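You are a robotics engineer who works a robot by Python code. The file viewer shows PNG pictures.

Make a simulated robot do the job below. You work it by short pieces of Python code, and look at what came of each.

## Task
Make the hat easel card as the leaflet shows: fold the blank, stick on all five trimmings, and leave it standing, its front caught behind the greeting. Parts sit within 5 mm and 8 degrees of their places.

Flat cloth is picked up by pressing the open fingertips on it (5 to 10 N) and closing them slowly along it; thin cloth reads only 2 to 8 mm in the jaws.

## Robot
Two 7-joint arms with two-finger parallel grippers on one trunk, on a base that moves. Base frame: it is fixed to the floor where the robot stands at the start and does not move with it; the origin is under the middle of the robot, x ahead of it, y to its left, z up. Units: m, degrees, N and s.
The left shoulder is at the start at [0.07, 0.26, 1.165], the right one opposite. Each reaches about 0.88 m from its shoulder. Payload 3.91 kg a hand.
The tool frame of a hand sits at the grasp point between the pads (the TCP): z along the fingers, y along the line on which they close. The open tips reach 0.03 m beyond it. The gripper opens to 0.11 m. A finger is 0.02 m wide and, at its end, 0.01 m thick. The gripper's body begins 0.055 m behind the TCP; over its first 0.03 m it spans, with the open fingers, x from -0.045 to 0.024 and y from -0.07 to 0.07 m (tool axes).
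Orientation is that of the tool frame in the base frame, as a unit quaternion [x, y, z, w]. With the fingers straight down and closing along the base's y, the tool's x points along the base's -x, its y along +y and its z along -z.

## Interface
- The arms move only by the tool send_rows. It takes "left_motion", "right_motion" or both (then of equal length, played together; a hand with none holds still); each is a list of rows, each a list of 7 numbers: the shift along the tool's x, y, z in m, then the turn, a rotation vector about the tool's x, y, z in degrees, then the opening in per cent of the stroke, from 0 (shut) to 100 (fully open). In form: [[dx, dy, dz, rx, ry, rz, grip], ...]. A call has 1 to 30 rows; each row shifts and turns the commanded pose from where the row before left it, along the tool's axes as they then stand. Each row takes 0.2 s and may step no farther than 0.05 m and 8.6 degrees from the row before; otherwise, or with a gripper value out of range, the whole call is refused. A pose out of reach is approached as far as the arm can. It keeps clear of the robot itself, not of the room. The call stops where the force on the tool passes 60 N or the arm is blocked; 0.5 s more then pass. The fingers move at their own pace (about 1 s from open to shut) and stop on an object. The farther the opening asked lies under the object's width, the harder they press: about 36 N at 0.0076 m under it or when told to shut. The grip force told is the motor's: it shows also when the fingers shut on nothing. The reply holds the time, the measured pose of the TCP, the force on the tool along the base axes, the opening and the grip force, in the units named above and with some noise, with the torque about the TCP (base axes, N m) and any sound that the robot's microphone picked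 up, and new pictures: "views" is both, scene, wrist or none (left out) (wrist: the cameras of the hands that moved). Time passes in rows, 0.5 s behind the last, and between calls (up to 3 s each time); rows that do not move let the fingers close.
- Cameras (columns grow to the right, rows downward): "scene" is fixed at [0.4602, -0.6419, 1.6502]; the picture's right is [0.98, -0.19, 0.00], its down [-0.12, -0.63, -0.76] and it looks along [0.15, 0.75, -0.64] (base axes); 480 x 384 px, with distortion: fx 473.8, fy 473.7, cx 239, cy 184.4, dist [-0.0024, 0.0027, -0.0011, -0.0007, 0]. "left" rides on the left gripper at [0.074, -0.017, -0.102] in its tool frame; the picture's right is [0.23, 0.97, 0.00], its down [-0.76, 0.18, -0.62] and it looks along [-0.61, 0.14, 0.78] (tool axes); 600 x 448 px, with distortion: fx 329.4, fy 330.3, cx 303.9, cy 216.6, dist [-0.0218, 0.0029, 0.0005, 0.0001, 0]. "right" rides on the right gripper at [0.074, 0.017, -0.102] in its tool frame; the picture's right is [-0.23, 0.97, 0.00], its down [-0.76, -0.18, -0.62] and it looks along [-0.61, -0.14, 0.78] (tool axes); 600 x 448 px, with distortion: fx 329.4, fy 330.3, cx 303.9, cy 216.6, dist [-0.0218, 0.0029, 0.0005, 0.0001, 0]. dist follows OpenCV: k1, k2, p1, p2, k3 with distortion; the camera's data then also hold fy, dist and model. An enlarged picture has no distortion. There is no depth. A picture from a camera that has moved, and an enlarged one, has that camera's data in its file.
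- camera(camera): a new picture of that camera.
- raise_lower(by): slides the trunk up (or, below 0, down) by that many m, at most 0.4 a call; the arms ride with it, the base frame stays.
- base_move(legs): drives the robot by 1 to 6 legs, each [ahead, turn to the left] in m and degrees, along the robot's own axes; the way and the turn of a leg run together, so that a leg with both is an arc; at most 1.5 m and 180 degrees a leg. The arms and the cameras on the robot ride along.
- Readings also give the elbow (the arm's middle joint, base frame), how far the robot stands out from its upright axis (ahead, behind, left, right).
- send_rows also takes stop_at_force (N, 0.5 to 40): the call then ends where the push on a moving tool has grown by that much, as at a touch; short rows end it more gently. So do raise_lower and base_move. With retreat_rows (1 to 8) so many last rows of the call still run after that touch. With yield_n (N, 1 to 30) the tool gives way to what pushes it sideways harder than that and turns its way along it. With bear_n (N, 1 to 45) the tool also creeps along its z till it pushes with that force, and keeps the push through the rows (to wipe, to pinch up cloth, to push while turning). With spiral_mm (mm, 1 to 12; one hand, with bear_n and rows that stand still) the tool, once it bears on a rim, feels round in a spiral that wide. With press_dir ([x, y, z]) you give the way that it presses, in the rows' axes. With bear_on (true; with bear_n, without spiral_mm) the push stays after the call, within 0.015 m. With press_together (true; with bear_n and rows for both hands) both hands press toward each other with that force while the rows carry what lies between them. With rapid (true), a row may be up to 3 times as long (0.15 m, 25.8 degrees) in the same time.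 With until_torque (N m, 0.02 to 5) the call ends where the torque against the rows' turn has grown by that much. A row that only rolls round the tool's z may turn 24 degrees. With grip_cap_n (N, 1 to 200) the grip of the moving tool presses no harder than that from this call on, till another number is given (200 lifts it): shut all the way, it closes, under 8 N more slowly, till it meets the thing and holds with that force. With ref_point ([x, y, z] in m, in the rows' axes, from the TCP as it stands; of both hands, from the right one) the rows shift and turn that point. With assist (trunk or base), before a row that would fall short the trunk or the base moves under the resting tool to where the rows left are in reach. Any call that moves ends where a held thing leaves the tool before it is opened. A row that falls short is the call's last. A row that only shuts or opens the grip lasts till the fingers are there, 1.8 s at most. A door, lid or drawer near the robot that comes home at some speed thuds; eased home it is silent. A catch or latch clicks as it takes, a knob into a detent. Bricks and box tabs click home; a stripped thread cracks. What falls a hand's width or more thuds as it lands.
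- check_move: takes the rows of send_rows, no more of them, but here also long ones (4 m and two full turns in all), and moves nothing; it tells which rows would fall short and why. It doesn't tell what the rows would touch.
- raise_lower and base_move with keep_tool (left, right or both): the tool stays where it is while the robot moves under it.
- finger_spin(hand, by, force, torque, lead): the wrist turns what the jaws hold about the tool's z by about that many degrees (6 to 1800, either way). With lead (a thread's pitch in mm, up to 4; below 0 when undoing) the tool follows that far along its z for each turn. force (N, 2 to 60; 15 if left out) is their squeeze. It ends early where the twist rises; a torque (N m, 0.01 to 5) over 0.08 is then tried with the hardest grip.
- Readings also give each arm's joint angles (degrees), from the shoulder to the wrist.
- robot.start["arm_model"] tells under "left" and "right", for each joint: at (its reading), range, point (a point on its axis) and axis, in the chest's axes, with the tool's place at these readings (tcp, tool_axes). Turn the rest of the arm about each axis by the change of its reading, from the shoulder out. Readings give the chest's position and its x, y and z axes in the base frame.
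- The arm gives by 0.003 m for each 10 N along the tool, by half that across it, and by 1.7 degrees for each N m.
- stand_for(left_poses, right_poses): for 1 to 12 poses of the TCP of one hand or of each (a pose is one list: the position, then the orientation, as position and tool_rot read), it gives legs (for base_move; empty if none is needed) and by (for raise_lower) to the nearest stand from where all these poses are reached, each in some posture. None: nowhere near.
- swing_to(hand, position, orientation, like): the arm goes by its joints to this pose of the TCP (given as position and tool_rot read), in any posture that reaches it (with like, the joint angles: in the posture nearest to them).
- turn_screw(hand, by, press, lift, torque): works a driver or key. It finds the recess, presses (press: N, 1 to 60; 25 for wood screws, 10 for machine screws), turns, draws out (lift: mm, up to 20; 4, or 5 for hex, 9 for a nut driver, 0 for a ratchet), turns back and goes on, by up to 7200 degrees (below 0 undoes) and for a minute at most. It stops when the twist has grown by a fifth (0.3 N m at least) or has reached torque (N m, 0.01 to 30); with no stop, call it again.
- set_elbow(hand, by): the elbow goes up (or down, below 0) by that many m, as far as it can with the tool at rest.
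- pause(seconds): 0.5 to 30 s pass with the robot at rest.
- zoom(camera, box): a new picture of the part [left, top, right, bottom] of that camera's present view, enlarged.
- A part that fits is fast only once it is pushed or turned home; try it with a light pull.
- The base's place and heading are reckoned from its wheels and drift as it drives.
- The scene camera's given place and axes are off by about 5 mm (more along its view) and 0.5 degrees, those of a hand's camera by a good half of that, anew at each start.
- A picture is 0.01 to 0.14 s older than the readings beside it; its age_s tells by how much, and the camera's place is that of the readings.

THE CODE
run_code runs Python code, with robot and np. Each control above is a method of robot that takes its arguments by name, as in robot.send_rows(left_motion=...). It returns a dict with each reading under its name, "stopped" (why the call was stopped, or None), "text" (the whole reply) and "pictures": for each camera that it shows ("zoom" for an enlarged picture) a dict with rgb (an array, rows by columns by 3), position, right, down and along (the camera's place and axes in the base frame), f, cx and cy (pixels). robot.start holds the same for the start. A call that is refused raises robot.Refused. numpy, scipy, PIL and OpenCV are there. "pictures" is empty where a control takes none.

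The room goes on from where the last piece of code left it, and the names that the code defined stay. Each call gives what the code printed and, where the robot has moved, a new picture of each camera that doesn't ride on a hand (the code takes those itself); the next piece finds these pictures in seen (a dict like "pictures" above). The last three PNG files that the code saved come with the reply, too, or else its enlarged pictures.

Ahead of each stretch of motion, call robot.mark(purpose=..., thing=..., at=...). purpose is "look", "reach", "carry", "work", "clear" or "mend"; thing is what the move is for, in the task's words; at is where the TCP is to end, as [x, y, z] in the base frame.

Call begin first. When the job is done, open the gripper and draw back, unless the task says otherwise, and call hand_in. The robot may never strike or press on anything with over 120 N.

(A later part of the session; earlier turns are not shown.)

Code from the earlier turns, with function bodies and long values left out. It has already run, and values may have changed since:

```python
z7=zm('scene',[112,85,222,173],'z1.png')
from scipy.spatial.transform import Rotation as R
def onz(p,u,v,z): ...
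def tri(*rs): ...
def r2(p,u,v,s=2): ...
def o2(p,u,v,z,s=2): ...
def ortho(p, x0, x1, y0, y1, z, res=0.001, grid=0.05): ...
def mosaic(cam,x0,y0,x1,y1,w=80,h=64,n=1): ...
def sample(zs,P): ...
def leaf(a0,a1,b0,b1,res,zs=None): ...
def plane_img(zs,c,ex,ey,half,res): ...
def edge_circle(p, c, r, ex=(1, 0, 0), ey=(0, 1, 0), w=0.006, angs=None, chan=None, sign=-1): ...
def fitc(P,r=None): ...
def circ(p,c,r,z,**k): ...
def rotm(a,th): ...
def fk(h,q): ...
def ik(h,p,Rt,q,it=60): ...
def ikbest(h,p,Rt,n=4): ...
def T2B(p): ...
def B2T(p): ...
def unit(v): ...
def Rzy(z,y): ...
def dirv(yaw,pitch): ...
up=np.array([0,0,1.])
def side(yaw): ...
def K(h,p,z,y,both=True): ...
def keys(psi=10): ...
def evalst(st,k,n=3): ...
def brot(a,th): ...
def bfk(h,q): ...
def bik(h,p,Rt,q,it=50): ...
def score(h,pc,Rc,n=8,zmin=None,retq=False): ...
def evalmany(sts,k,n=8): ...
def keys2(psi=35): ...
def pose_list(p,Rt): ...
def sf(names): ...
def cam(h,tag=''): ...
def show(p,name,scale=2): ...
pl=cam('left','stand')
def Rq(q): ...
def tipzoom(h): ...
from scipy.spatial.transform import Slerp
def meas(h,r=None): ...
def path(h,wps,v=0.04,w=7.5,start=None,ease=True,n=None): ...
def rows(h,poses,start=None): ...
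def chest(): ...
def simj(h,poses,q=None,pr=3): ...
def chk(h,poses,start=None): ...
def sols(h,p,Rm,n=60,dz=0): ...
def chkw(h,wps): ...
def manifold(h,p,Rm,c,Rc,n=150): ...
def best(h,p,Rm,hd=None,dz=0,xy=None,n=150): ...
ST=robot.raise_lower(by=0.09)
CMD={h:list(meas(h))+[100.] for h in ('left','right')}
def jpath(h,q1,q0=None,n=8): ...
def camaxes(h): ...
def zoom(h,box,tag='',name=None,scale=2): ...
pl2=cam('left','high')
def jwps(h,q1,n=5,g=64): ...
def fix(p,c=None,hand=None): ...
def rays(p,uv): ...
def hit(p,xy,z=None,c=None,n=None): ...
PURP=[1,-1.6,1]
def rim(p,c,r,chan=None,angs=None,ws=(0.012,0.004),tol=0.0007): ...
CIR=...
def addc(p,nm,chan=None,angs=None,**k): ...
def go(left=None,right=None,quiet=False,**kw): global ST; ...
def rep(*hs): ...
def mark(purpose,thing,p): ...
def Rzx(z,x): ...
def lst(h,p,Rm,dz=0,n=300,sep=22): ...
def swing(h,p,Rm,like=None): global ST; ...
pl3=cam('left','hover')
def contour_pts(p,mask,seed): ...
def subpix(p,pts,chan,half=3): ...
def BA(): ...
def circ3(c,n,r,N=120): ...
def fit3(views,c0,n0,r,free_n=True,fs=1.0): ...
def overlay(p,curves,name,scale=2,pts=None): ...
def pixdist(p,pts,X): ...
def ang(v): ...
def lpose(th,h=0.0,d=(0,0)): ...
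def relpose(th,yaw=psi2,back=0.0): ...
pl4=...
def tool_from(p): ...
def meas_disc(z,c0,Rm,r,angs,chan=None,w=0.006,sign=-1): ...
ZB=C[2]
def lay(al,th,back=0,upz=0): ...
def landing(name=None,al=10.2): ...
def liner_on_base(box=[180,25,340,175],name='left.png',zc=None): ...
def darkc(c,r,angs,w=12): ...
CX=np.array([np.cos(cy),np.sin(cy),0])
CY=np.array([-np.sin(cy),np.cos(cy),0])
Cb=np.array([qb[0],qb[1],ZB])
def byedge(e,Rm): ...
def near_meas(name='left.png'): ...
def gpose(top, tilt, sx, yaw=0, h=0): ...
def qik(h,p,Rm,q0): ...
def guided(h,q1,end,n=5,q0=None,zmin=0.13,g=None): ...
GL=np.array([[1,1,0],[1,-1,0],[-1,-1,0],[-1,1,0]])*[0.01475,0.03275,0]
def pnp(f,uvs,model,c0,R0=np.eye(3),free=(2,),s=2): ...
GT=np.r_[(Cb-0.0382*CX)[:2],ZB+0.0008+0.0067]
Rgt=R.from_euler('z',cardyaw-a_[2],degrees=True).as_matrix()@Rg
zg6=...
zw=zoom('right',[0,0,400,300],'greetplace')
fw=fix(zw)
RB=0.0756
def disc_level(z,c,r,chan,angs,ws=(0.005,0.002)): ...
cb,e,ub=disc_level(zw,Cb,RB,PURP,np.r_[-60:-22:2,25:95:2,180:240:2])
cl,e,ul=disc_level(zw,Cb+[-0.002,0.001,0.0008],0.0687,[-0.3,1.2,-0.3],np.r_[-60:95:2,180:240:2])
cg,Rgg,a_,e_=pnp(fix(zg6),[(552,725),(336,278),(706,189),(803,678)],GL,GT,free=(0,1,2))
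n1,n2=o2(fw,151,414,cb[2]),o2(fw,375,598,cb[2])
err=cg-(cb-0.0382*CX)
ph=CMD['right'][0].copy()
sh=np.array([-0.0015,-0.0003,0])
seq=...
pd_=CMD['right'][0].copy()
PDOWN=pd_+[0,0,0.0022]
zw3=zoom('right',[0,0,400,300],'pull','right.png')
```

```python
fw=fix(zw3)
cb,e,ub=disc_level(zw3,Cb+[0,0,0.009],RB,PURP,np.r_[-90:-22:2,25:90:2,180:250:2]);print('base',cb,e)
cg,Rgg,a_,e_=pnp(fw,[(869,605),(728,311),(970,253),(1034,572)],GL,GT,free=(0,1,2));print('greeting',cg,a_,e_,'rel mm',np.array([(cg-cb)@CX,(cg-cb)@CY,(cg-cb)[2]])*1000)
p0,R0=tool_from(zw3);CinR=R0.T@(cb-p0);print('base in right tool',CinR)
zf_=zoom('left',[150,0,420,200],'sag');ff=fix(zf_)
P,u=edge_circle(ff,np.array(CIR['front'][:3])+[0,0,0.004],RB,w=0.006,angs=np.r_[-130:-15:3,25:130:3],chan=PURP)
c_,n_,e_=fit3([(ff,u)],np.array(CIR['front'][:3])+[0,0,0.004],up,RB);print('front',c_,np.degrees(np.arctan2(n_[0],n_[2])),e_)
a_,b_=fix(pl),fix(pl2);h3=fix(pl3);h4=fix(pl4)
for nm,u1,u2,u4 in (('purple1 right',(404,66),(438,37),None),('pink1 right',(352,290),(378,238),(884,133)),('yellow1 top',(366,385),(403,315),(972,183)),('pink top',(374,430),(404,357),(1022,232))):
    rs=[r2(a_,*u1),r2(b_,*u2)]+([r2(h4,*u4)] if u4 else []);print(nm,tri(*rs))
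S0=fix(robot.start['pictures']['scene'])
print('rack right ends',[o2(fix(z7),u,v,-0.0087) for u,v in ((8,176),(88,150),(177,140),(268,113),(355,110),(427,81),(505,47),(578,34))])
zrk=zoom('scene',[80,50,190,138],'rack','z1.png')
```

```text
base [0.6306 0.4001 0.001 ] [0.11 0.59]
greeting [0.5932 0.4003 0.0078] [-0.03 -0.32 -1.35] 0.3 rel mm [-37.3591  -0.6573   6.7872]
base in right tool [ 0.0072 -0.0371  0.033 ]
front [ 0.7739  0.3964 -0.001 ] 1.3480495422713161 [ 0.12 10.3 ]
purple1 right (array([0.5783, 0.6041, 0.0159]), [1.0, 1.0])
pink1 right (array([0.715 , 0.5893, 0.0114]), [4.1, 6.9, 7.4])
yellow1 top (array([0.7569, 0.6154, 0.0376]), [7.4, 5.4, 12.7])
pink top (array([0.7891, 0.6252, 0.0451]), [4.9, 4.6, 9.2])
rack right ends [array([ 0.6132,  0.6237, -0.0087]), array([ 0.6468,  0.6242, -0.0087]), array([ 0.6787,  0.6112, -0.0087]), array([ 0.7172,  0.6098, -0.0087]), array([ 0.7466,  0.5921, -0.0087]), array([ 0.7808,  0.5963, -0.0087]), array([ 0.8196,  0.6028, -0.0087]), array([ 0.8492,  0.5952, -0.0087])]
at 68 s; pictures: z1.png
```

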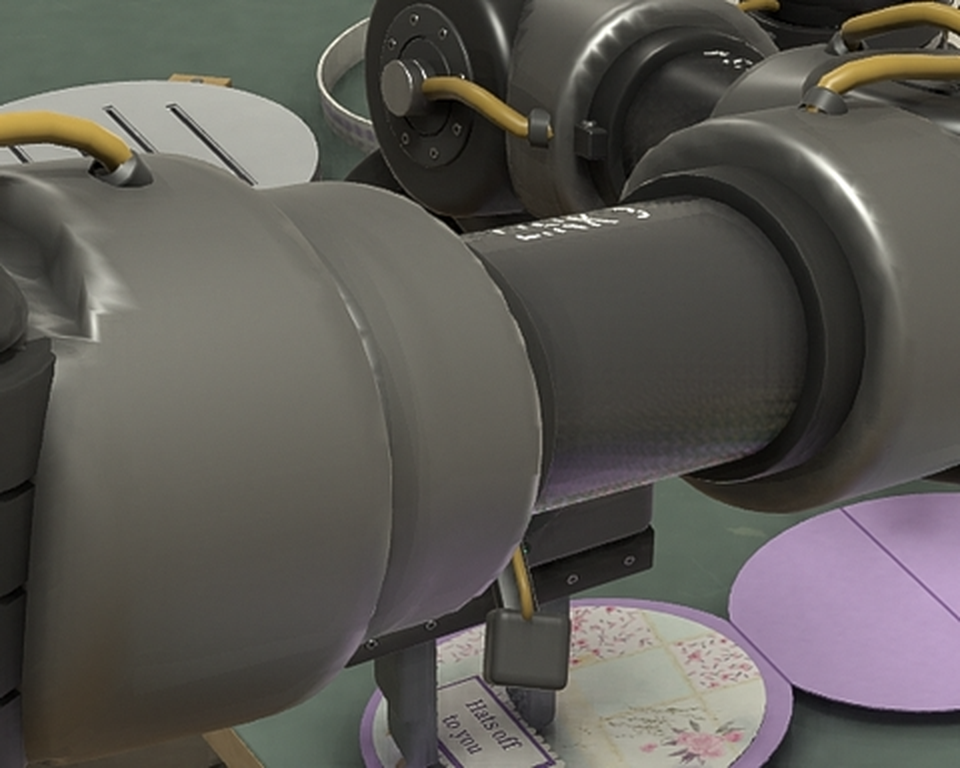

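```python
Cb=np.array([cb[0],cb[1],ZB]);XH=0.0720
RC=np.stack([CX,CY,up],1)
def roty(a):   # card-frame rotation that raises +X by a degrees
    a=np.radians(a);return np.stack([CX*np.cos(a)+up*np.sin(a),CY,-CX*np.sin(a)+up*np.cos(a)],1)
RIM=Cb-RB*CX
def hinge_at(slope): return RIM+(RB+XH)*roty(slope)[:,0]
BETA,S0,Y0=32,0.027,0.044
def Lpose(hinge,phi,back=0.0,beta=None,s0=None,y0=None):
    b=np.radians(BETA if beta is None else beta);a=roty(phi)[:,0]
    z=-CY*np.cos(b)-a*np.sin(b);x=a*np.cos(b)-CY*np.sin(b)
    tip=hinge+a*(S0 if s0 is None else s0)+CY*(Y0 if y0 is None else y0)
    return tip-(0.03+back)*z,Rzx(z,x)
def Rtip(slope):
    Q=roty(slope)@RC.T;return RIM+[0,0,0.001]+Q@(PDOWN-RIM),Q@Rgt
print('right');lst('right',*Rtip(30),sep=40);print(chk('right',[Rtip(a)+(0,) for a in (6,12,18,24,30)]))
for sl,phi in ((30,30),(30,70),(30,110),(30,150),(36,180),(0,110),(0,120)):
    print(sl,phi);lst('left',*Lpose(hinge_at(sl),phi),sep=45)
```

```text
right
     [ 30  -7 -77  99   4 -90 -10] score 16 elbow [0.48 0.04 0.11]
     [ 32 -10 -87  96  44 -90 -40] score 13 elbow [0.48 0.05 0.11]
     [ 29 -10 -66  97 -41 -90  24] score 13 elbow [0.48 0.05 0.11]
     [  68  -19 -101   91  -79  -56  109] score 4 elbow [0.6  0.12 0.29]
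     [ 32 -15 -60  90 -82 -90  59] score 2 elbow [0.48 0.09 0.13]
every row is in reach
30 30
     [  75   23 -128   40    0   99  -70] score 16 elbow [0.56 0.62 0.32]
     [  63   20 -108   23   43  114  -24] score 1 elbow [0.54 0.59 0.25]
     [  75   11 -143   22  -43  115 -115] score 0 elbow [0.58 0.55 0.3 ]
30 70
     [  81   40 -108   73  -42   58 -130] score 39 elbow [0.51 0.71 0.37]
     [  92   37 -139   77    3   61 -102] score 8 elbow [0.52 0.7  0.41]
30 110
     [  85   55 -121   99   -8   31 -146] score 26 elbow [0.44 0.77 0.39]
     [  58   56  -75   97  -40   27 -159] score 13 elbow [0.4  0.77 0.31]
     [  36   44  -29   92  -74   16 -172] score 0 elbow [0.39 0.72 0.21]
30 150
     [ 11  41 -11 101 -59  15 149] score 23 elbow [0.29 0.7  0.15]
     [ 29  60 -57 104 -19  22 163] score 9 elbow [0.32 0.78 0.25]
36 180
     [  68   50 -143   95   61   25  159] score 4 elbow [0.43 0.76 0.31]
     [ 44  60 -98  99  28  33 146] score 4 elbow [0.35 0.78 0.27]
     [ 16  56 -51 100  -6  34 133] score 4 elbow [0.28 0.76 0.21]
     [  3  36  -7  97 -52  28 115] score 4 elbow [0.25 0.68 0.12]
0 110
     [  76   47 -124   86    1   35 -147] score 23 elbow [0.47 0.74 0.34]
     [  54   49  -79   83  -38   31 -168] score 4 elbow [0.42 0.74 0.27]
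     [ 34  34 -24  73 -82  10 170] score 2 elbow [0.41 0.68 0.18]
0 120
     [  76   49 -128   89   10   31 -154] score 18 elbow [0.46 0.75 0.34]
     [ 28  36 -22  79 -75  11 163] score 9 elbow [0.38 0.68 0.16]
at 68 s; pictures: scene
```

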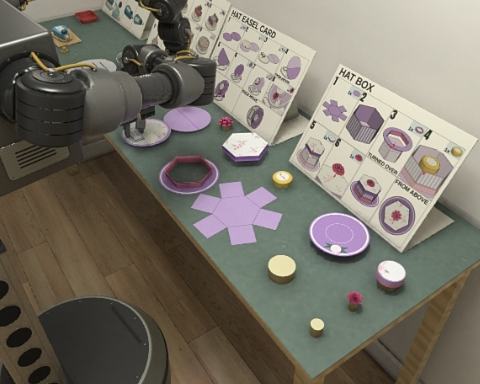

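```python
def boxpts(x,y,z):
    return np.array([[a,b,c] for a in np.linspace(*x,3) for b in np.linspace(*y,3) for c in np.linspace(*z,3)])
def hand_pts(h,p,Rm,g):
    s=1 if h=='right' else -1;hg=g/100*0.055
    parts={'f':np.vstack([boxpts((-.011,.011),(hg,hg+.0105),(0.005,.03)),boxpts((-.011,.011),(-hg-.0105,-hg),(0.005,.03)),boxpts((-.011,.011),(hg,hg+.018),(-.055,.005)),boxpts((-.011,.011),(-hg-.018,-hg),(-.055,.005))]),
      'h':np.vstack([boxpts((-.025,.025),(-.072,.072),(-.125,-.055)),boxpts((-.046,-.025),(-.03,.03),(-.135,-.08))]),
      'c':boxpts((0.058,0.105),(s*.017-.022,s*.017+.022),(-.14,-.088)),
      'w':np.array([[.05*np.cos(t),.05*np.sin(t),z] for t in np.arange(0,6.28,.52) for z in (-.14,-.19,-.24)])}
    return {k:p+v@Rm.T for k,v in parts.items()}
def room(P):
    d={'table':P[:,2]+0.0087+np.where(P[:,0]<0.525,1,0),'leaflet':(0.897+0.577*np.clip(P[:,2]+.0087,0,None)-P[:,0])*0.866}
    def bx(lo,hi): return np.linalg.norm(np.maximum(np.maximum(np.array(lo)-P,P-np.array(hi)),0),axis=1)
    d['rack']=np.minimum(bx((0.565,0.588,-1),(0.88,0.75,0.025)),bx((0.72,0.605,-1),(0.88,0.73,0.06)))
    def cyl(c,r,h): return np.hypot(np.maximum(np.hypot(P[:,0]-c[0],P[:,1]-c[1])-r,0),np.maximum(P[:,2]-h,0))
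    d['ring']=cyl((0.632,0.177),0.062,0.02);d['lid']=cyl((0.80,0.175),0.07,0.04);d['bow']=cyl((0.848,0.295),0.025,0.04)
    return d
def clear(h,poses,skipf=False):
    out={}
    for i,(p,Rm,g) in enumerate(poses):
        for k,P in hand_pts(h,p,Rm,g).items():
            for o,d in room(P).items():
                key=(k,o)
                if key not in out or d.min()<out[key][0]: out[key]=(d.min(),i)
    return {'%s-%s'%k:(round(v[0]*1000),v[1]) for k,v in out.items() if v[0]<0.03}
def between(a,b):
    A=np.vstack(list(hand_pts('left',*a).values()));B=np.vstack(list(hand_pts('right',*b).values()));return round(np.linalg.norm(A[:,None]-B[None],axis=2).min()*1000)
SL=36
print(chk('right',[Rtip(a)+(0,) for a in (6,12,18,24,30,SL)]));lst('right',*Rtip(SL),sep=60)
lp,Rlp=Lpose(hinge_at(SL),SL,back=0.047);qs=lst('left',lp,Rlp,sep=30)
jpath('left',qs[0],n=6)
wL=guided('left',qs[0],(lp,Rlp,27),n=6,zmin=0.14)
pL=path('left',wL,v=0.04,w=8);print(len(pL),clear('left',pL))
fold=[Lpose(hinge_at(SL*(1-u)),SL+(112-SL)*u)+(0,) for u in np.linspace(0,1,13)]
print(chk('left',pL),chkw('left',pL[2::3]+[pL[-1]]+fold),clear('left',fold))
```

```text
every row is in reach
     [ 38  -6 -87  99   1 -90   3] score 17 elbow [0.51 0.03 0.13]
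     [  40  -11 -102   95   61  -91  -43] score 12 elbow [0.51 0.06 0.14]
     [ 36 -11 -72  95 -61 -91  49] score 12 elbow [0.5  0.06 0.14]
     [  80   27 -130   40   -1  101  -75] score 14 elbow [0.56 0.64 0.34]
     [  73   27 -121   34   29  106  -45] score 9 elbow [0.54 0.64 0.31]
     [  81   19 -139   32  -34  108 -109] score 7 elbow [0.58 0.6  0.35]
   [0.77 0.41 0.1 ] z [ 0.03 -0.   -1.  ] y [ 0.03  1.   -0.  ] elbow [0.6  0.56 0.45]
   [0.77  0.394 0.08 ] z [-0.08 -0.26 -0.96] y [ 0.54  0.8  -0.26] elbow [0.59 0.58 0.43]
   [0.775 0.388 0.076] z [-0.14 -0.5  -0.86] y [ 0.91  0.28 -0.32] elbow [0.59 0.59 0.41]
   [0.779 0.396 0.083] z [-0.19 -0.68 -0.71] y [ 0.96 -0.28  0.01] elbow [0.58 0.6  0.39]
   [0.775 0.42  0.095] z [-0.25 -0.8  -0.55] y [ 0.62 -0.57  0.54] elbow [0.57 0.62 0.38]
   [0.76  0.458 0.108] z [-0.33 -0.85 -0.41] y [-0.   -0.44  0.9 ] elbow [0.57 0.63 0.36]
   [0.732 0.507 0.119] z [-0.45 -0.84 -0.31] y [-0.59  0.01  0.81] elbow [0.56 0.64 0.34]
36 {'h-rack': (19, 35)}
every row is in reach every row is in reach {'f-table': (13, 12), 'h-table': (21, 12), 'h-rack': (13, 12), 'w-rack': (25, 12)}
at 68 s; pictures: scene
```

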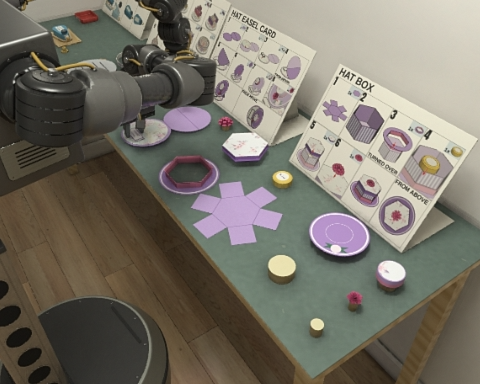

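```python
SHIFT=-0.025*CY
Cb=Cb+SHIFT;RIM=Cb-RB*CX;PDOWN=PDOWN+SHIFT
lp,Rlp=Lpose(hinge_at(SL),SL,back=0.058)
q1=qik('left',lp,Rlp,qs[0]);print(q1.round())
wL=guided('left',q1,(lp,Rlp,27),n=6,zmin=0.13)
for wp,dy in zip(wL[:-1],(0.02,0.04,0.05,0.05,0.03)): wp[0][1]+=dy
pL=path('left',wL,v=0.04,w=8.3,ease=False);n=len(pL)
st=CMD['right'][0].copy();pR=[]
for u in (0.05,0.14,0.27,0.42,0.58,0.73,0.86,0.95,1):
    p,Rm=Rtip(SL*u);pR.append((p+(1-u)**1.5*(st-Rtip(0)[0]),Rm,0))
pR=[tuple(CMD['right'])]*(n-3)+pR
fold=[Lpose(hinge_at(SL*(1-u)),SL+(112-SL)*u)+(0,) for u in np.linspace(0,1,13)]
a,b=chk('left',pL),chk('right',pR[n-4:]);print(n,a,b,chkw('left',pL[2::3]+[pL[-1]]+fold),clear('left',pL),clear('left',fold),clear('right',pR),min(between(pL[min(i,n-1)],pR[i]) for i in range(len(pR))))
if a.startswith('every') and b.startswith('every'):
    mark('reach','blank (front panel, to fold it)',lp)
    go(left=pL,right=pR)
    show(cam('left','prepinch'),'left.png');show(cam('right','prepinch'),'right.png')
```

```text
[  79.   27. -128.   41.    7.   99.  -67.]
30 every row is in reach every row is in reach every row is in reach {} {'f-table': (13, 12), 'h-table': (21, 12), 'h-rack': (26, 12)} {'f-table': (9, 0)} 39
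left p [0.7377 0.4918 0.1214] err mm [ 1.5  0.6 -0.7] deg [-0.1  0.1 -0.2] F [-0.2 -0.7  0.2] gap 0.0299 grip 0.1 
   q [73.8, 26.4, -122.1, 36.1, 29.3, 103.6, -44.1] elbow [0.55 0.63 0.31]
right p [0.5679 0.3721 0.0424] err mm [ 1.6 -0.8  2.5] deg [-0.1  0.1 -0. ] F [ 0.3 -0.1 -0.1] gap 0.0333 grip 17.3 
   q [75.8, -23.4, -113.6, 97.3, -82.9, -54.9, 128.4] elbow [0.6  0.15 0.33]
["left joints allow a turn about the tool's z of: [110.0, -230.0]", "right joints allow a turn about the tool's z of: [40.0, -300.0]"]
at 77 s; pictures: scene, left.png, right.png
```

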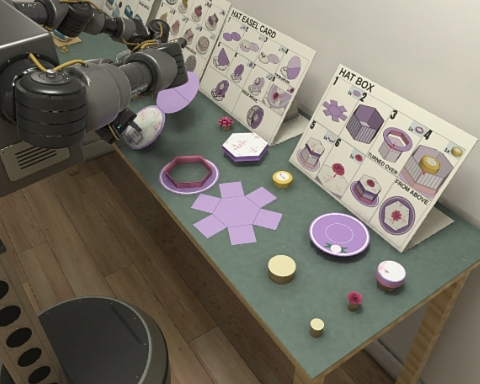

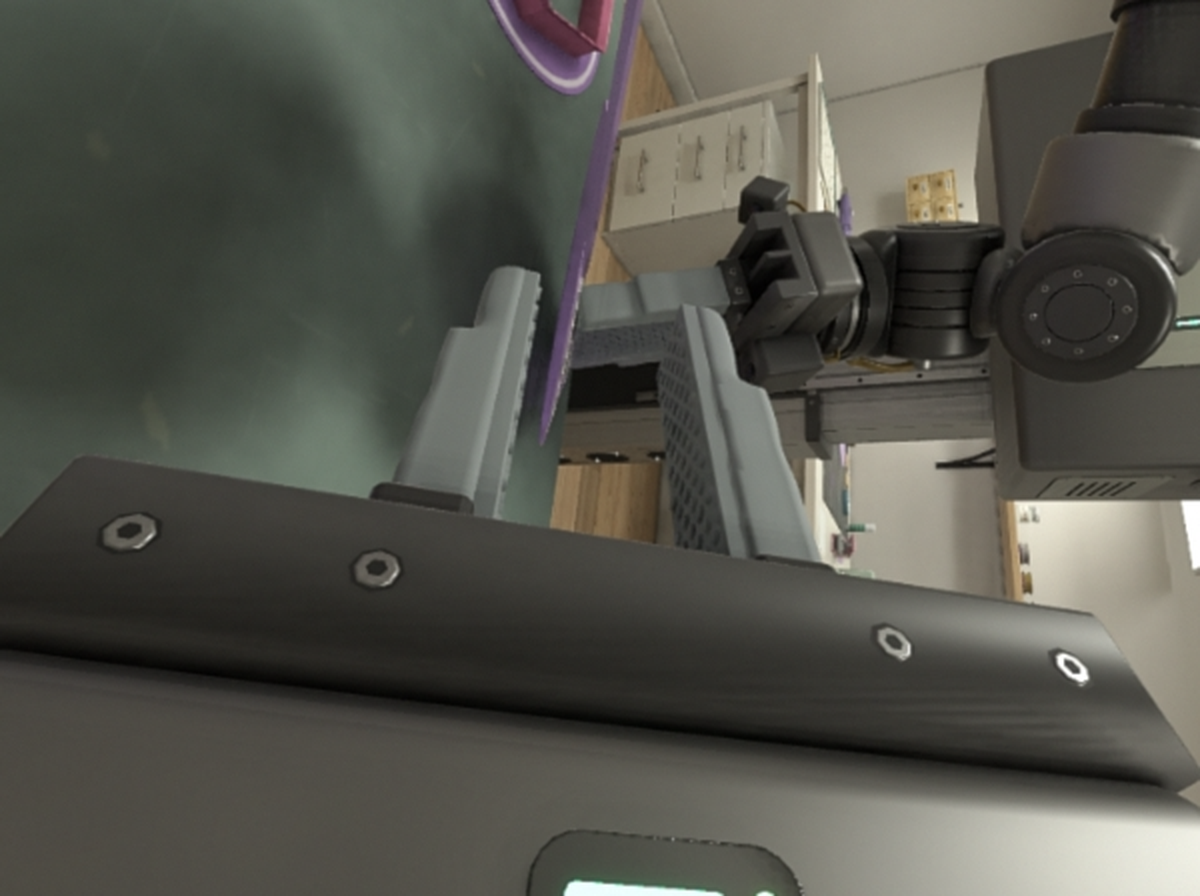

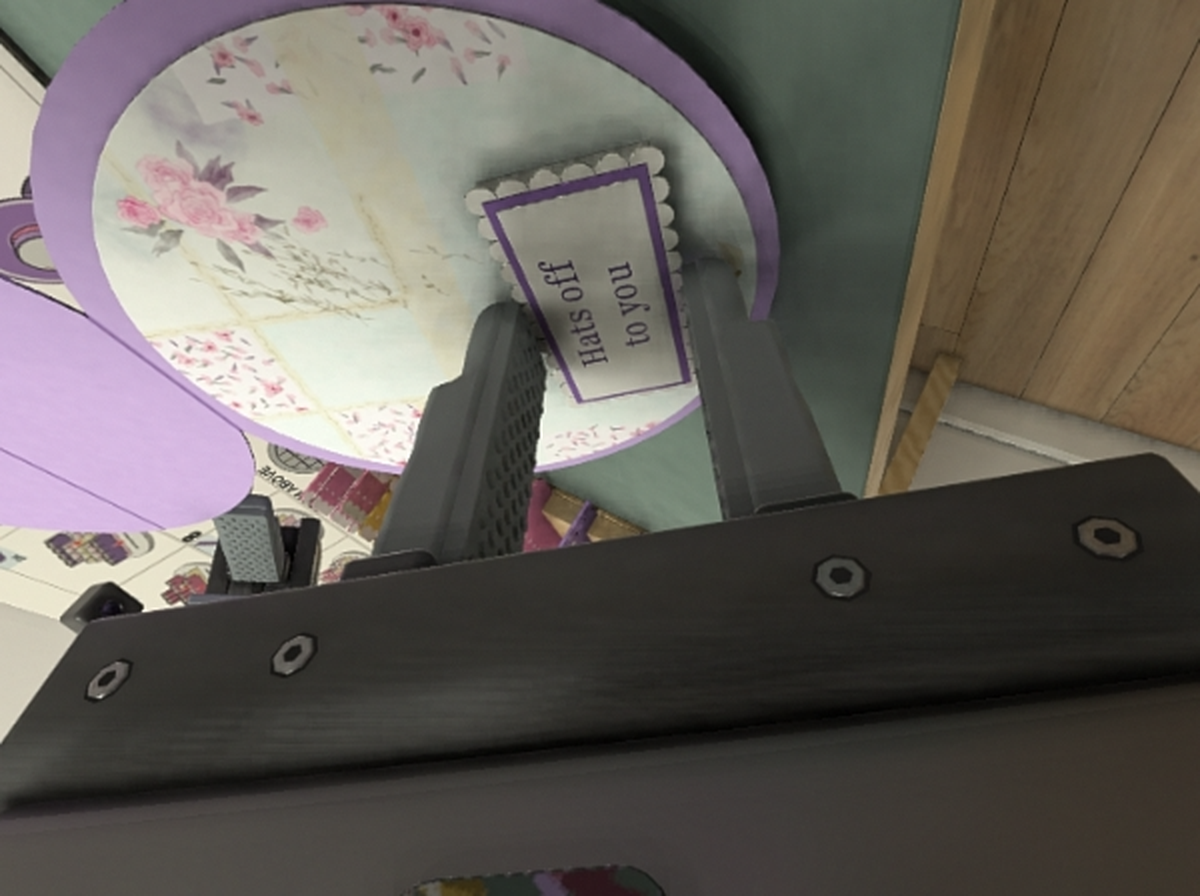

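```python
ze=zoom('left',[230,0,390,240],'edge');fe=fix(ze)
zrw=zoom('right',[0,100,240,280],'edge');frw=fix(zrw)
p0,R0=tool_from(zrw);pl0,Rl0=tool_from(ze);print('left off',pl0-CMD['left'][0],'right off',p0-CMD['right'][0])
cbw=p0+R0@CinR;Q=R0@Rgt.T@RC;hg=cbw+XH*Q[:,0];print('hinge',hg,'planned',hinge_at(SL),'rim z',(cbw-RB*Q[:,0])[2])
def frontc(hg,Q,sag,dn_=0):
    a=Q[:,0]*np.cos(np.radians(sag))-Q[:,2]*np.sin(np.radians(sag));n=np.cross(a,Q[:,1]);return hg+XH*a+dn_*n,n
c_,n_=frontc(hg,Q,1.1)
overlay(fe,[circ3(c_,n_,RB,300),circ3(cbw,Q[:,2],RB,300)],'left.png');overlay(frw,[circ3(c_,n_,RB,300),circ3(cbw,Q[:,2],RB,300)],'right.png')
print('front centre in left tool',Rl0.T@(c_-pl0),Rl0.T@n_)
```

```text
left off [ 0.0012 -0.0002 -0.0012] right off [0.0015 0.0014 0.0019]
hinge [0.6759 0.3765 0.0788] planned [0.6738 0.374  0.0788] rim z -0.007852558078457444
front centre in left tool [ 0.0613 -0.0013  0.0981] [ 0.0178  0.9998 -0.0104]
at 77 s; pictures: left.png, right.png
```

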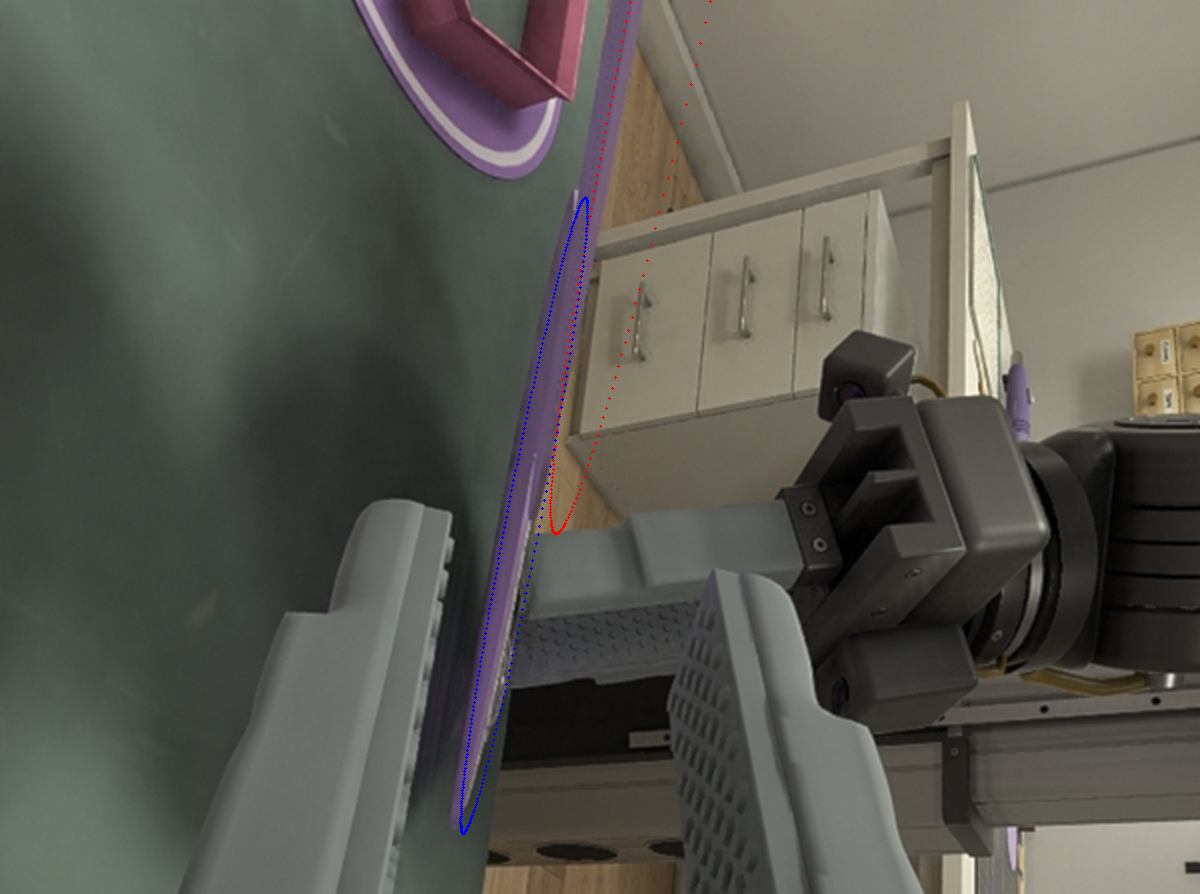

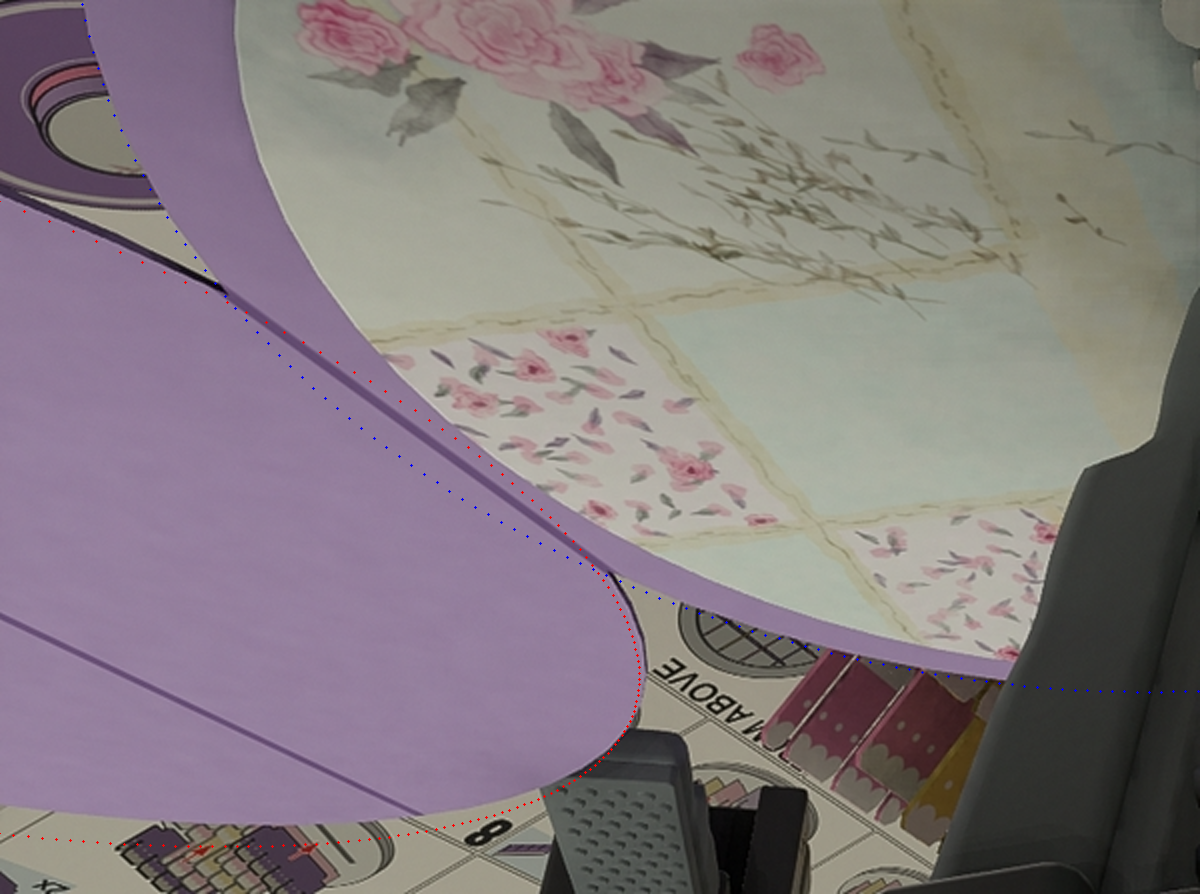

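```python
ptsR=np.array([(100,236),(30,204),(640,640),(646,690),(627,745),(560,782),(425,815),(300,824),(150,821),(20,808)])/2
ptsL=np.array([(642,5),(630,70),(615,160),(600,235),(583,320),(568,390),(555,445)])/2   # upper edge of the near rim
ptsL2=np.array([(606,5),(594,90),(580,190)])/2
def model(sag,sag2=0,dn_=0):
    def dirn(t): return Q[:,0]*np.cos(np.radians(t))-Q[:,2]*np.sin(np.radians(t))
    a=dirn(sag);b=dirn(sag+sag2);n=np.cross(a,Q[:,1]);t=np.linspace(0,2*np.pi,1500);m=hg+XH*a+dn_*n
    s=RB*np.cos(t);return m+np.where(s[:,None]<0,s[:,None]*a,s[:,None]*b)+RB*np.sin(t)[:,None]*Q[:,1]
for sg in (1,3,4,5,6,7,8,9): print(sg,pixdist(frw,ptsR,model(sg)).mean().round(2),pixdist(fe,ptsL,model(sg,0,-0.0008)).round(1),pixdist(fe,ptsL2,model(sg,0,-0.0016)).round(1))
sg=min(np.arange(2,10,.1),key=lambda s:pixdist(frw,ptsR,model(s)).mean());print(sg)
overlay(fe,[model(sg,0,-0.0008)[::5]],'left.png');overlay(frw,[model(sg)[::5]],'right.png')
```

```text
1 6.8 [8.6 8.9 9.8 9.  7.6 5.4 2.5] [7.  4.9 2.7]
3 2.29 [6.1 6.  4.8 5.  4.9 5.1 2.6] [4.8 3.7 2.4]
4 4.29 [5.4 4.9 4.9 3.8 2.6 1.1 0.5] [3.8 3.1 2.2]
5 6.65 [13.  11.8 11.   9.1  7.1  4.9  2.7] [2.7 2.5 2.1]
6 9.04 [14.1 12.5 11.3  9.1  6.9  4.8  2.8] [1.7 1.9 1.9]
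7 11.45 [15.2 13.2 11.6  9.2  6.8  4.6  2.8] [0.8 1.3 1.8]
8 13.88 [16.3 14.  11.9  9.2  6.6  4.5  2.8] [0.6 0.7 1.6]
9 16.36 [17.3 14.7 12.2  9.2  6.5  4.4  2.9] [1.6 0.2 1.5]
3.000000000000001
at 77 s; pictures: left.png, right.png
```

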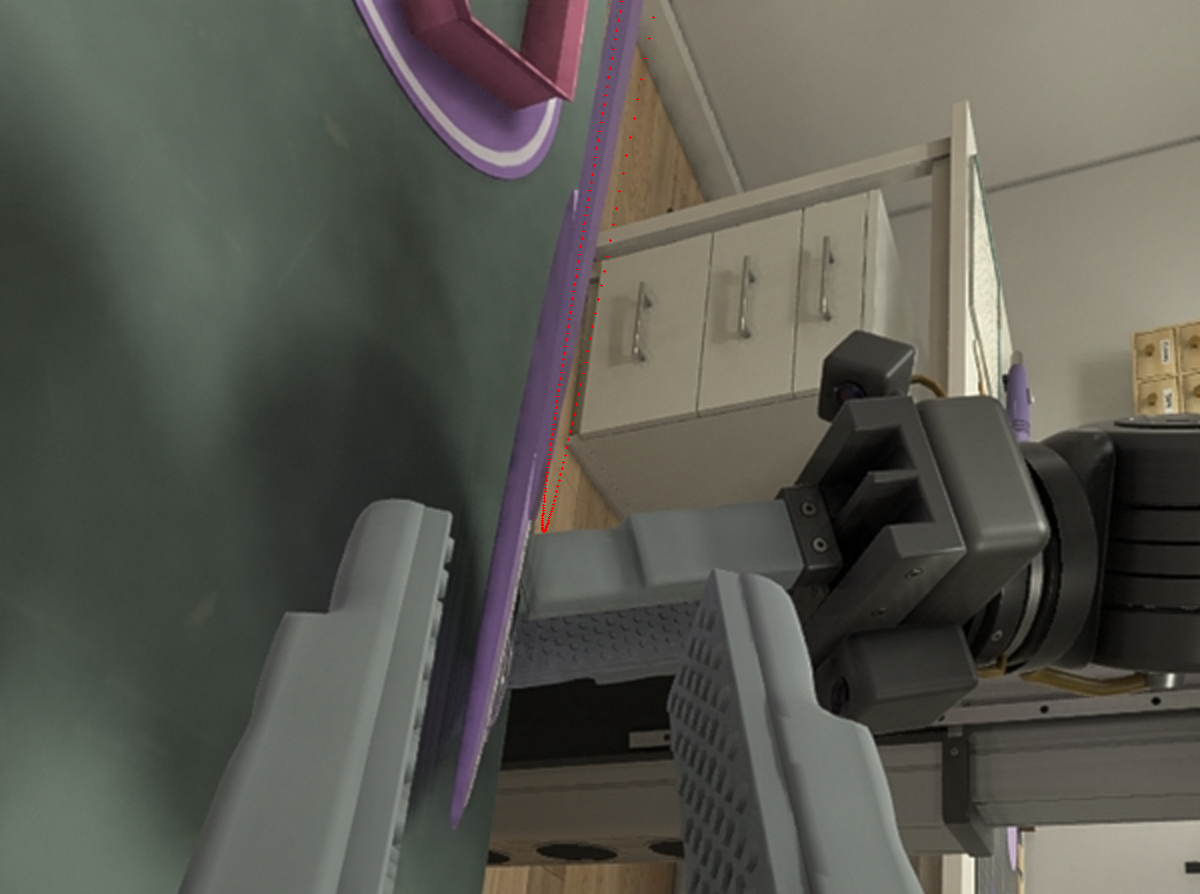

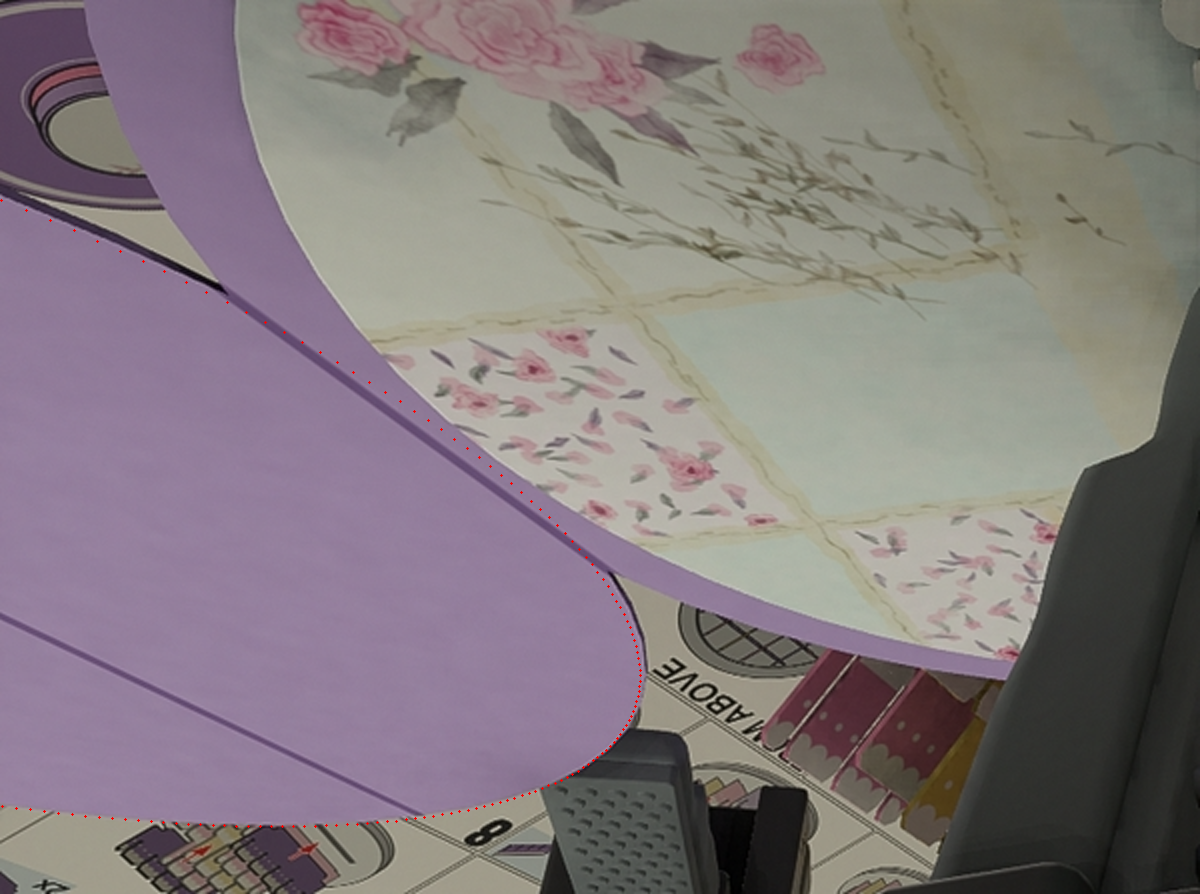

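```python
nA=roty(33)[:,2]
pt_,Rt_=Lpose(hg-0.002*nA,33)
offL=pl0-CMD['left'][0];pt_=pt_-offL
pL=path('left',[(pt_,Rt_,22)],v=0.014)+[(pt_,Rt_,8),(pt_,Rt_,0),(pt_,Rt_,0)]
print(chk('left',pL),clear('left',pL))
mark('reach','blank (front panel, to fold it)',pt_)
go(left=pL[:-3])
zi=zoom('left',[230,0,390,240],'edge','left.png');zi2=zoom('right',[0,100,240,280],'edge','right.png')
```

```text
every row is in reach {'h-rack': (25, 1)}
left p [0.7136 0.446  0.1014] err mm [ 0.2  0.8 -0.3] deg [-0.1  0.1 -0.2] F [ 0.6 -0.1 -0.6] gap 0.0242 grip 0.0 
   q [74.5, 26.4, -128.0, 46.9, 34.5, 93.5, -39.4] elbow [0.55 0.64 0.31]
["left joints allow a turn about the tool's z of: [120.0, -240.0]"]
at 78 s; pictures: scene, left.png, right.png
```

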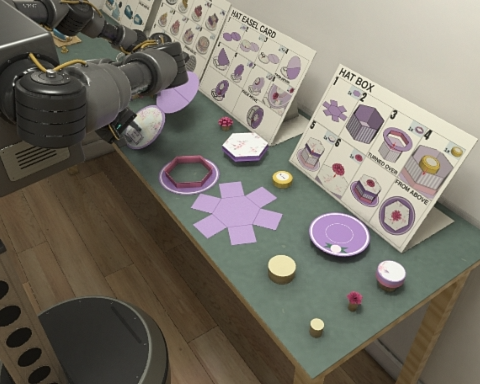

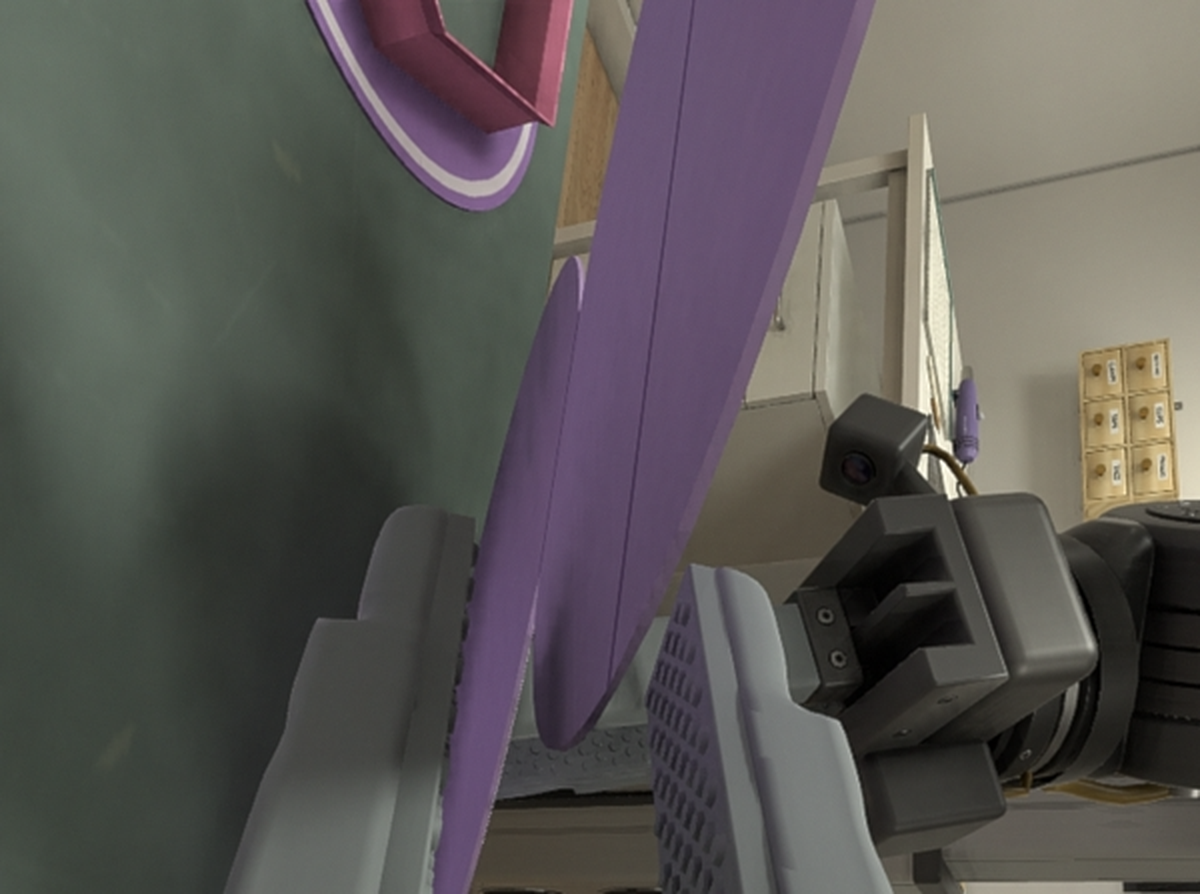

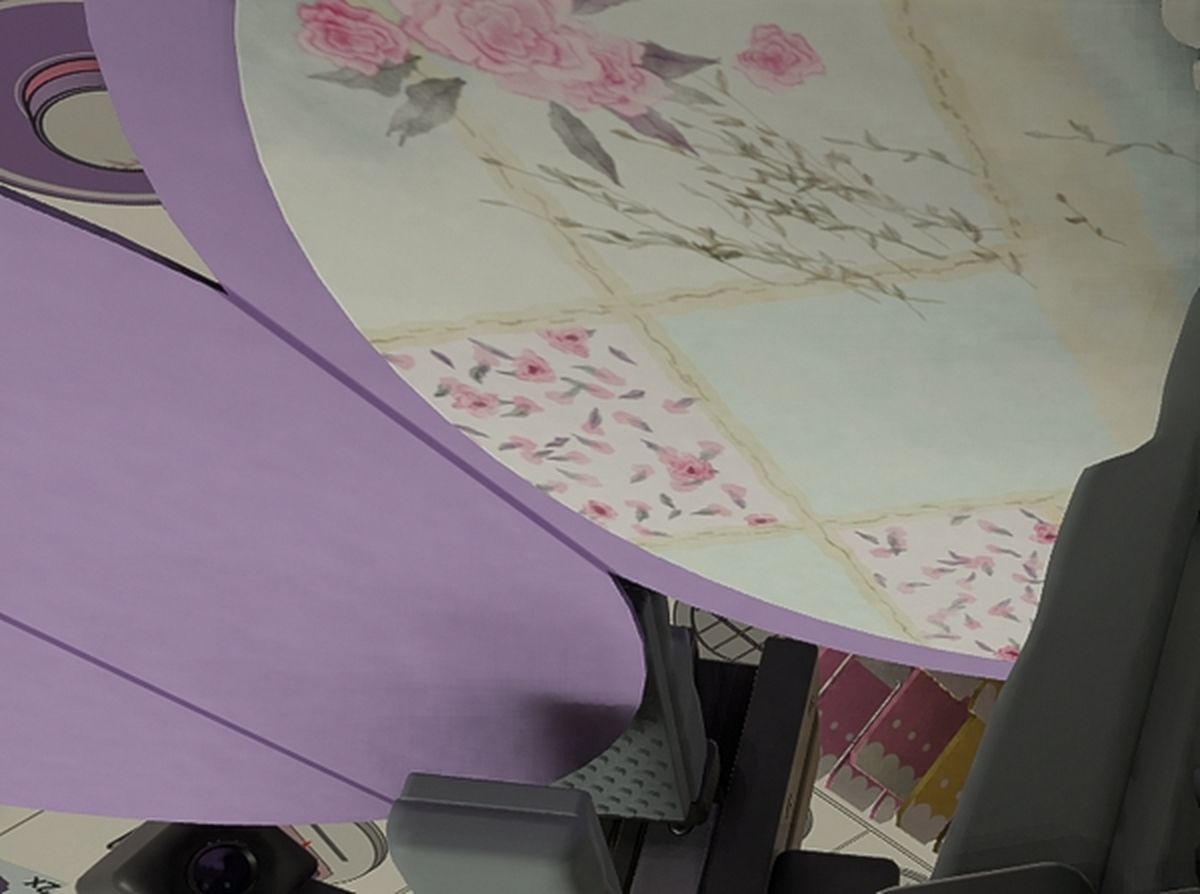

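```python
go(left=pL[-3:],grip_cap_n=200);rep('right')
zi2=zoom('right',[0,100,240,280],'edge','right.png')
pr0,Rr0=CMD['right'][:2]
Rpush=Rzy(np.cos(np.radians(60))*CY-np.sin(np.radians(60))*up,-CX)
wait=Cb+0.075*CX-0.135*CY+[0,0,0.17]
rel=[(pr0,Rr0,38),(pr0,Rr0,42)]
w=[(pr0-0.03*Rr0[:,2],Rr0,42),(pr0+[0.0,-0.08,0.075],Rzy(unit(Rr0[:,2]+Rpush[:,2]),Rr0[:,1]+Rpush[:,1]),20),(wait,Rpush,0)]
pR=rel+path('right',w,v=0.03,w=6);print(len(pR),chk('right',pR),clear('right',pR));lst('right',wait,Rpush,sep=40)
```

```text
left p [0.7137 0.4459 0.1017] err mm [0.3 0.7 0. ] deg [-0.1  0.1 -0.2] F [-0.9  0.4 -0.6] gap 0.0002 grip 35.8 
   q [74.6, 26.4, -128.0, 47.0, 34.5, 93.4, -39.3] elbow [0.55 0.64 0.31]
["left joints allow a turn about the tool's z of: [120.0, -240.0]"]
right p [0.5676 0.3724 0.0425] err mm [ 1.3 -0.5  2.6] deg [-0.2  0.3 -0.1] F [-0.6  0.5  0.7] gap 0.0333 grip 17.5 
   q [75.8, -23.4, -113.5, 97.3, -82.8, -54.9, 128.3] elbow [0.6  0.15 0.33]
["left joints allow a turn about the tool's z of: [120.0, -240.0]"]
13 right hand would fall short: row 3, 4 (row 3: joint 2, 5 at its end (1 is at the shoulder); short by 0.008 m and 0.0 degrees; another posture of the arm reaches the last pose; with assist the robot looks for a place from which the rows are in reach) {'f-table': (3, 1)}
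     [  96   20 -107  105  -44    0   93] score 39 elbow [ 0.67 -0.12  0.46]
     [ 72  18 -67 101 -79 -12  83] score 5 elbow [ 0.66 -0.11  0.32]
at 80 s; pictures: scene, right.png
```

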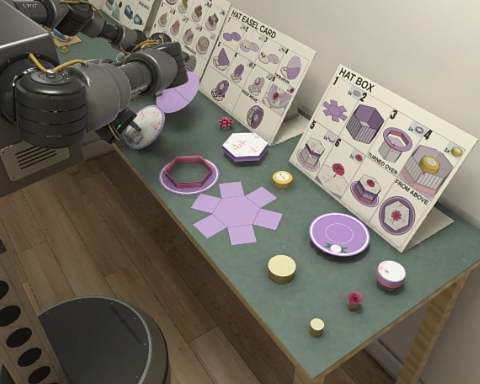

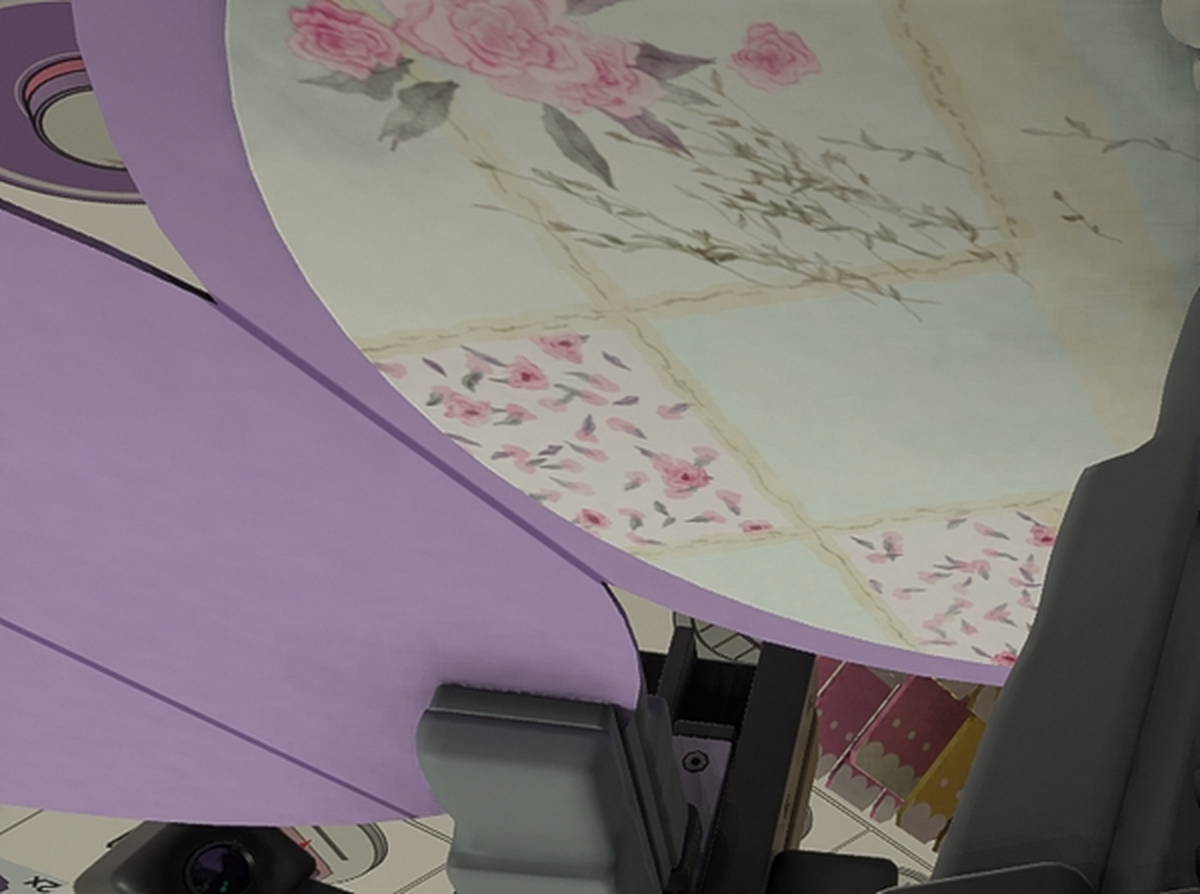

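```python
nb=roty(SL)[:,2]
Rm1=Slerp([0,1],R.from_matrix([Rr0,Rpush]))
w=[(pr0+0.012*nb-0.018*CY+[0,0,0.004],Rm1(0.1).as_matrix(),42),(pr0+[0.0,-0.085,0.07],Rm1(0.55).as_matrix(),20),(wait,Rpush,0)]
pR=rel+path('right',w,v=0.03,w=6);a=chk('right',pR);print(len(pR),a)
# hinge in the commanded left tool frame, and the fold path
Hin=Rt_.T@(hg-0.002*nA-offL-pt_)
def Lhold(hinge,phi):
    Rm=roty(phi)@roty(33).T@Rt_;return hinge-Rm@Hin,Rm,0
H0=Cb+XH*CX;H0[2]=ZB-0.0004
hstart=pt_+Rt_@Hin;print(hstart,hinge_at(SL),H0,offL)
def foldpose(u,phi1=110):
    hp=hinge_at(SL*(1-u))+(1-u)*(hstart-hinge_at(SL))+u*np.array([0,0,0.0012]);return Lhold(hp,33+(phi1-33)*u)
us=np.cumsum([.4,.7]+[1]*12+[.7,.4]);us/=us[-1]
fold=[foldpose(u) for u in us];b=chk('left',fold);print(b,clear('left',fold))
if a.startswith('every') and b.startswith('every'):
    mark('clear','greeting',wait);go(right=pR)
    mark('work','blank (fold the main crease)',fold[-1][0]);go(left=fold,stop_at_force=None) if False else go(left=fold)
    print(ST['left_torque'],ST['left_force'])
    show(cam('right','fold1'),'right.png');show(cam('left','fold1'),'left.png');zoom('scene',[115,70,225,158],'fold1','z1.png')
```

```text
13 every row is in reach
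[0.6758 0.3767 0.0783] [0.6738 0.374  0.0788] [ 0.7019  0.3734 -0.0083] [ 0.0012 -0.0002 -0.0012]
every row is in reach {'f-table': (15, 15), 'h-table': (25, 15), 'h-rack': (29, 15)}
right p [0.7005 0.2388 0.1631] err mm [-1.2  0.5  1. ] deg [-0.  -0.3 -0. ] F [ 0.6 -0.1 -0.5] gap 0.0002 grip 6.6 
   q [91.0, 20.7, -98.2, 104.5, -52.0, -2.0, 90.8] elbow [ 0.67 -0.13  0.43]
["right joints allow a turn about the tool's z of: [80.0, -280.0]"]
left p [0.6894 0.4416 0.0343] err mm [ 0.5 -1.5  0.7] deg [0.  0.2 0. ] F [ 0.4 -0.5  0.3] gap 0.0002 grip 36.1 
   q [81.7, 42.7, -135.3, 88.2, 11.7, 31.3, -140.3] elbow [0.49 0.72 0.36]
["left joints allow a turn about the tool's z of: [30.0, -350.0]"]
[0.02, 0.03, -0.03] [0.6, -0.3, 0.3]
at 87 s; pictures: scene, right.png, left.png, z1.png
```

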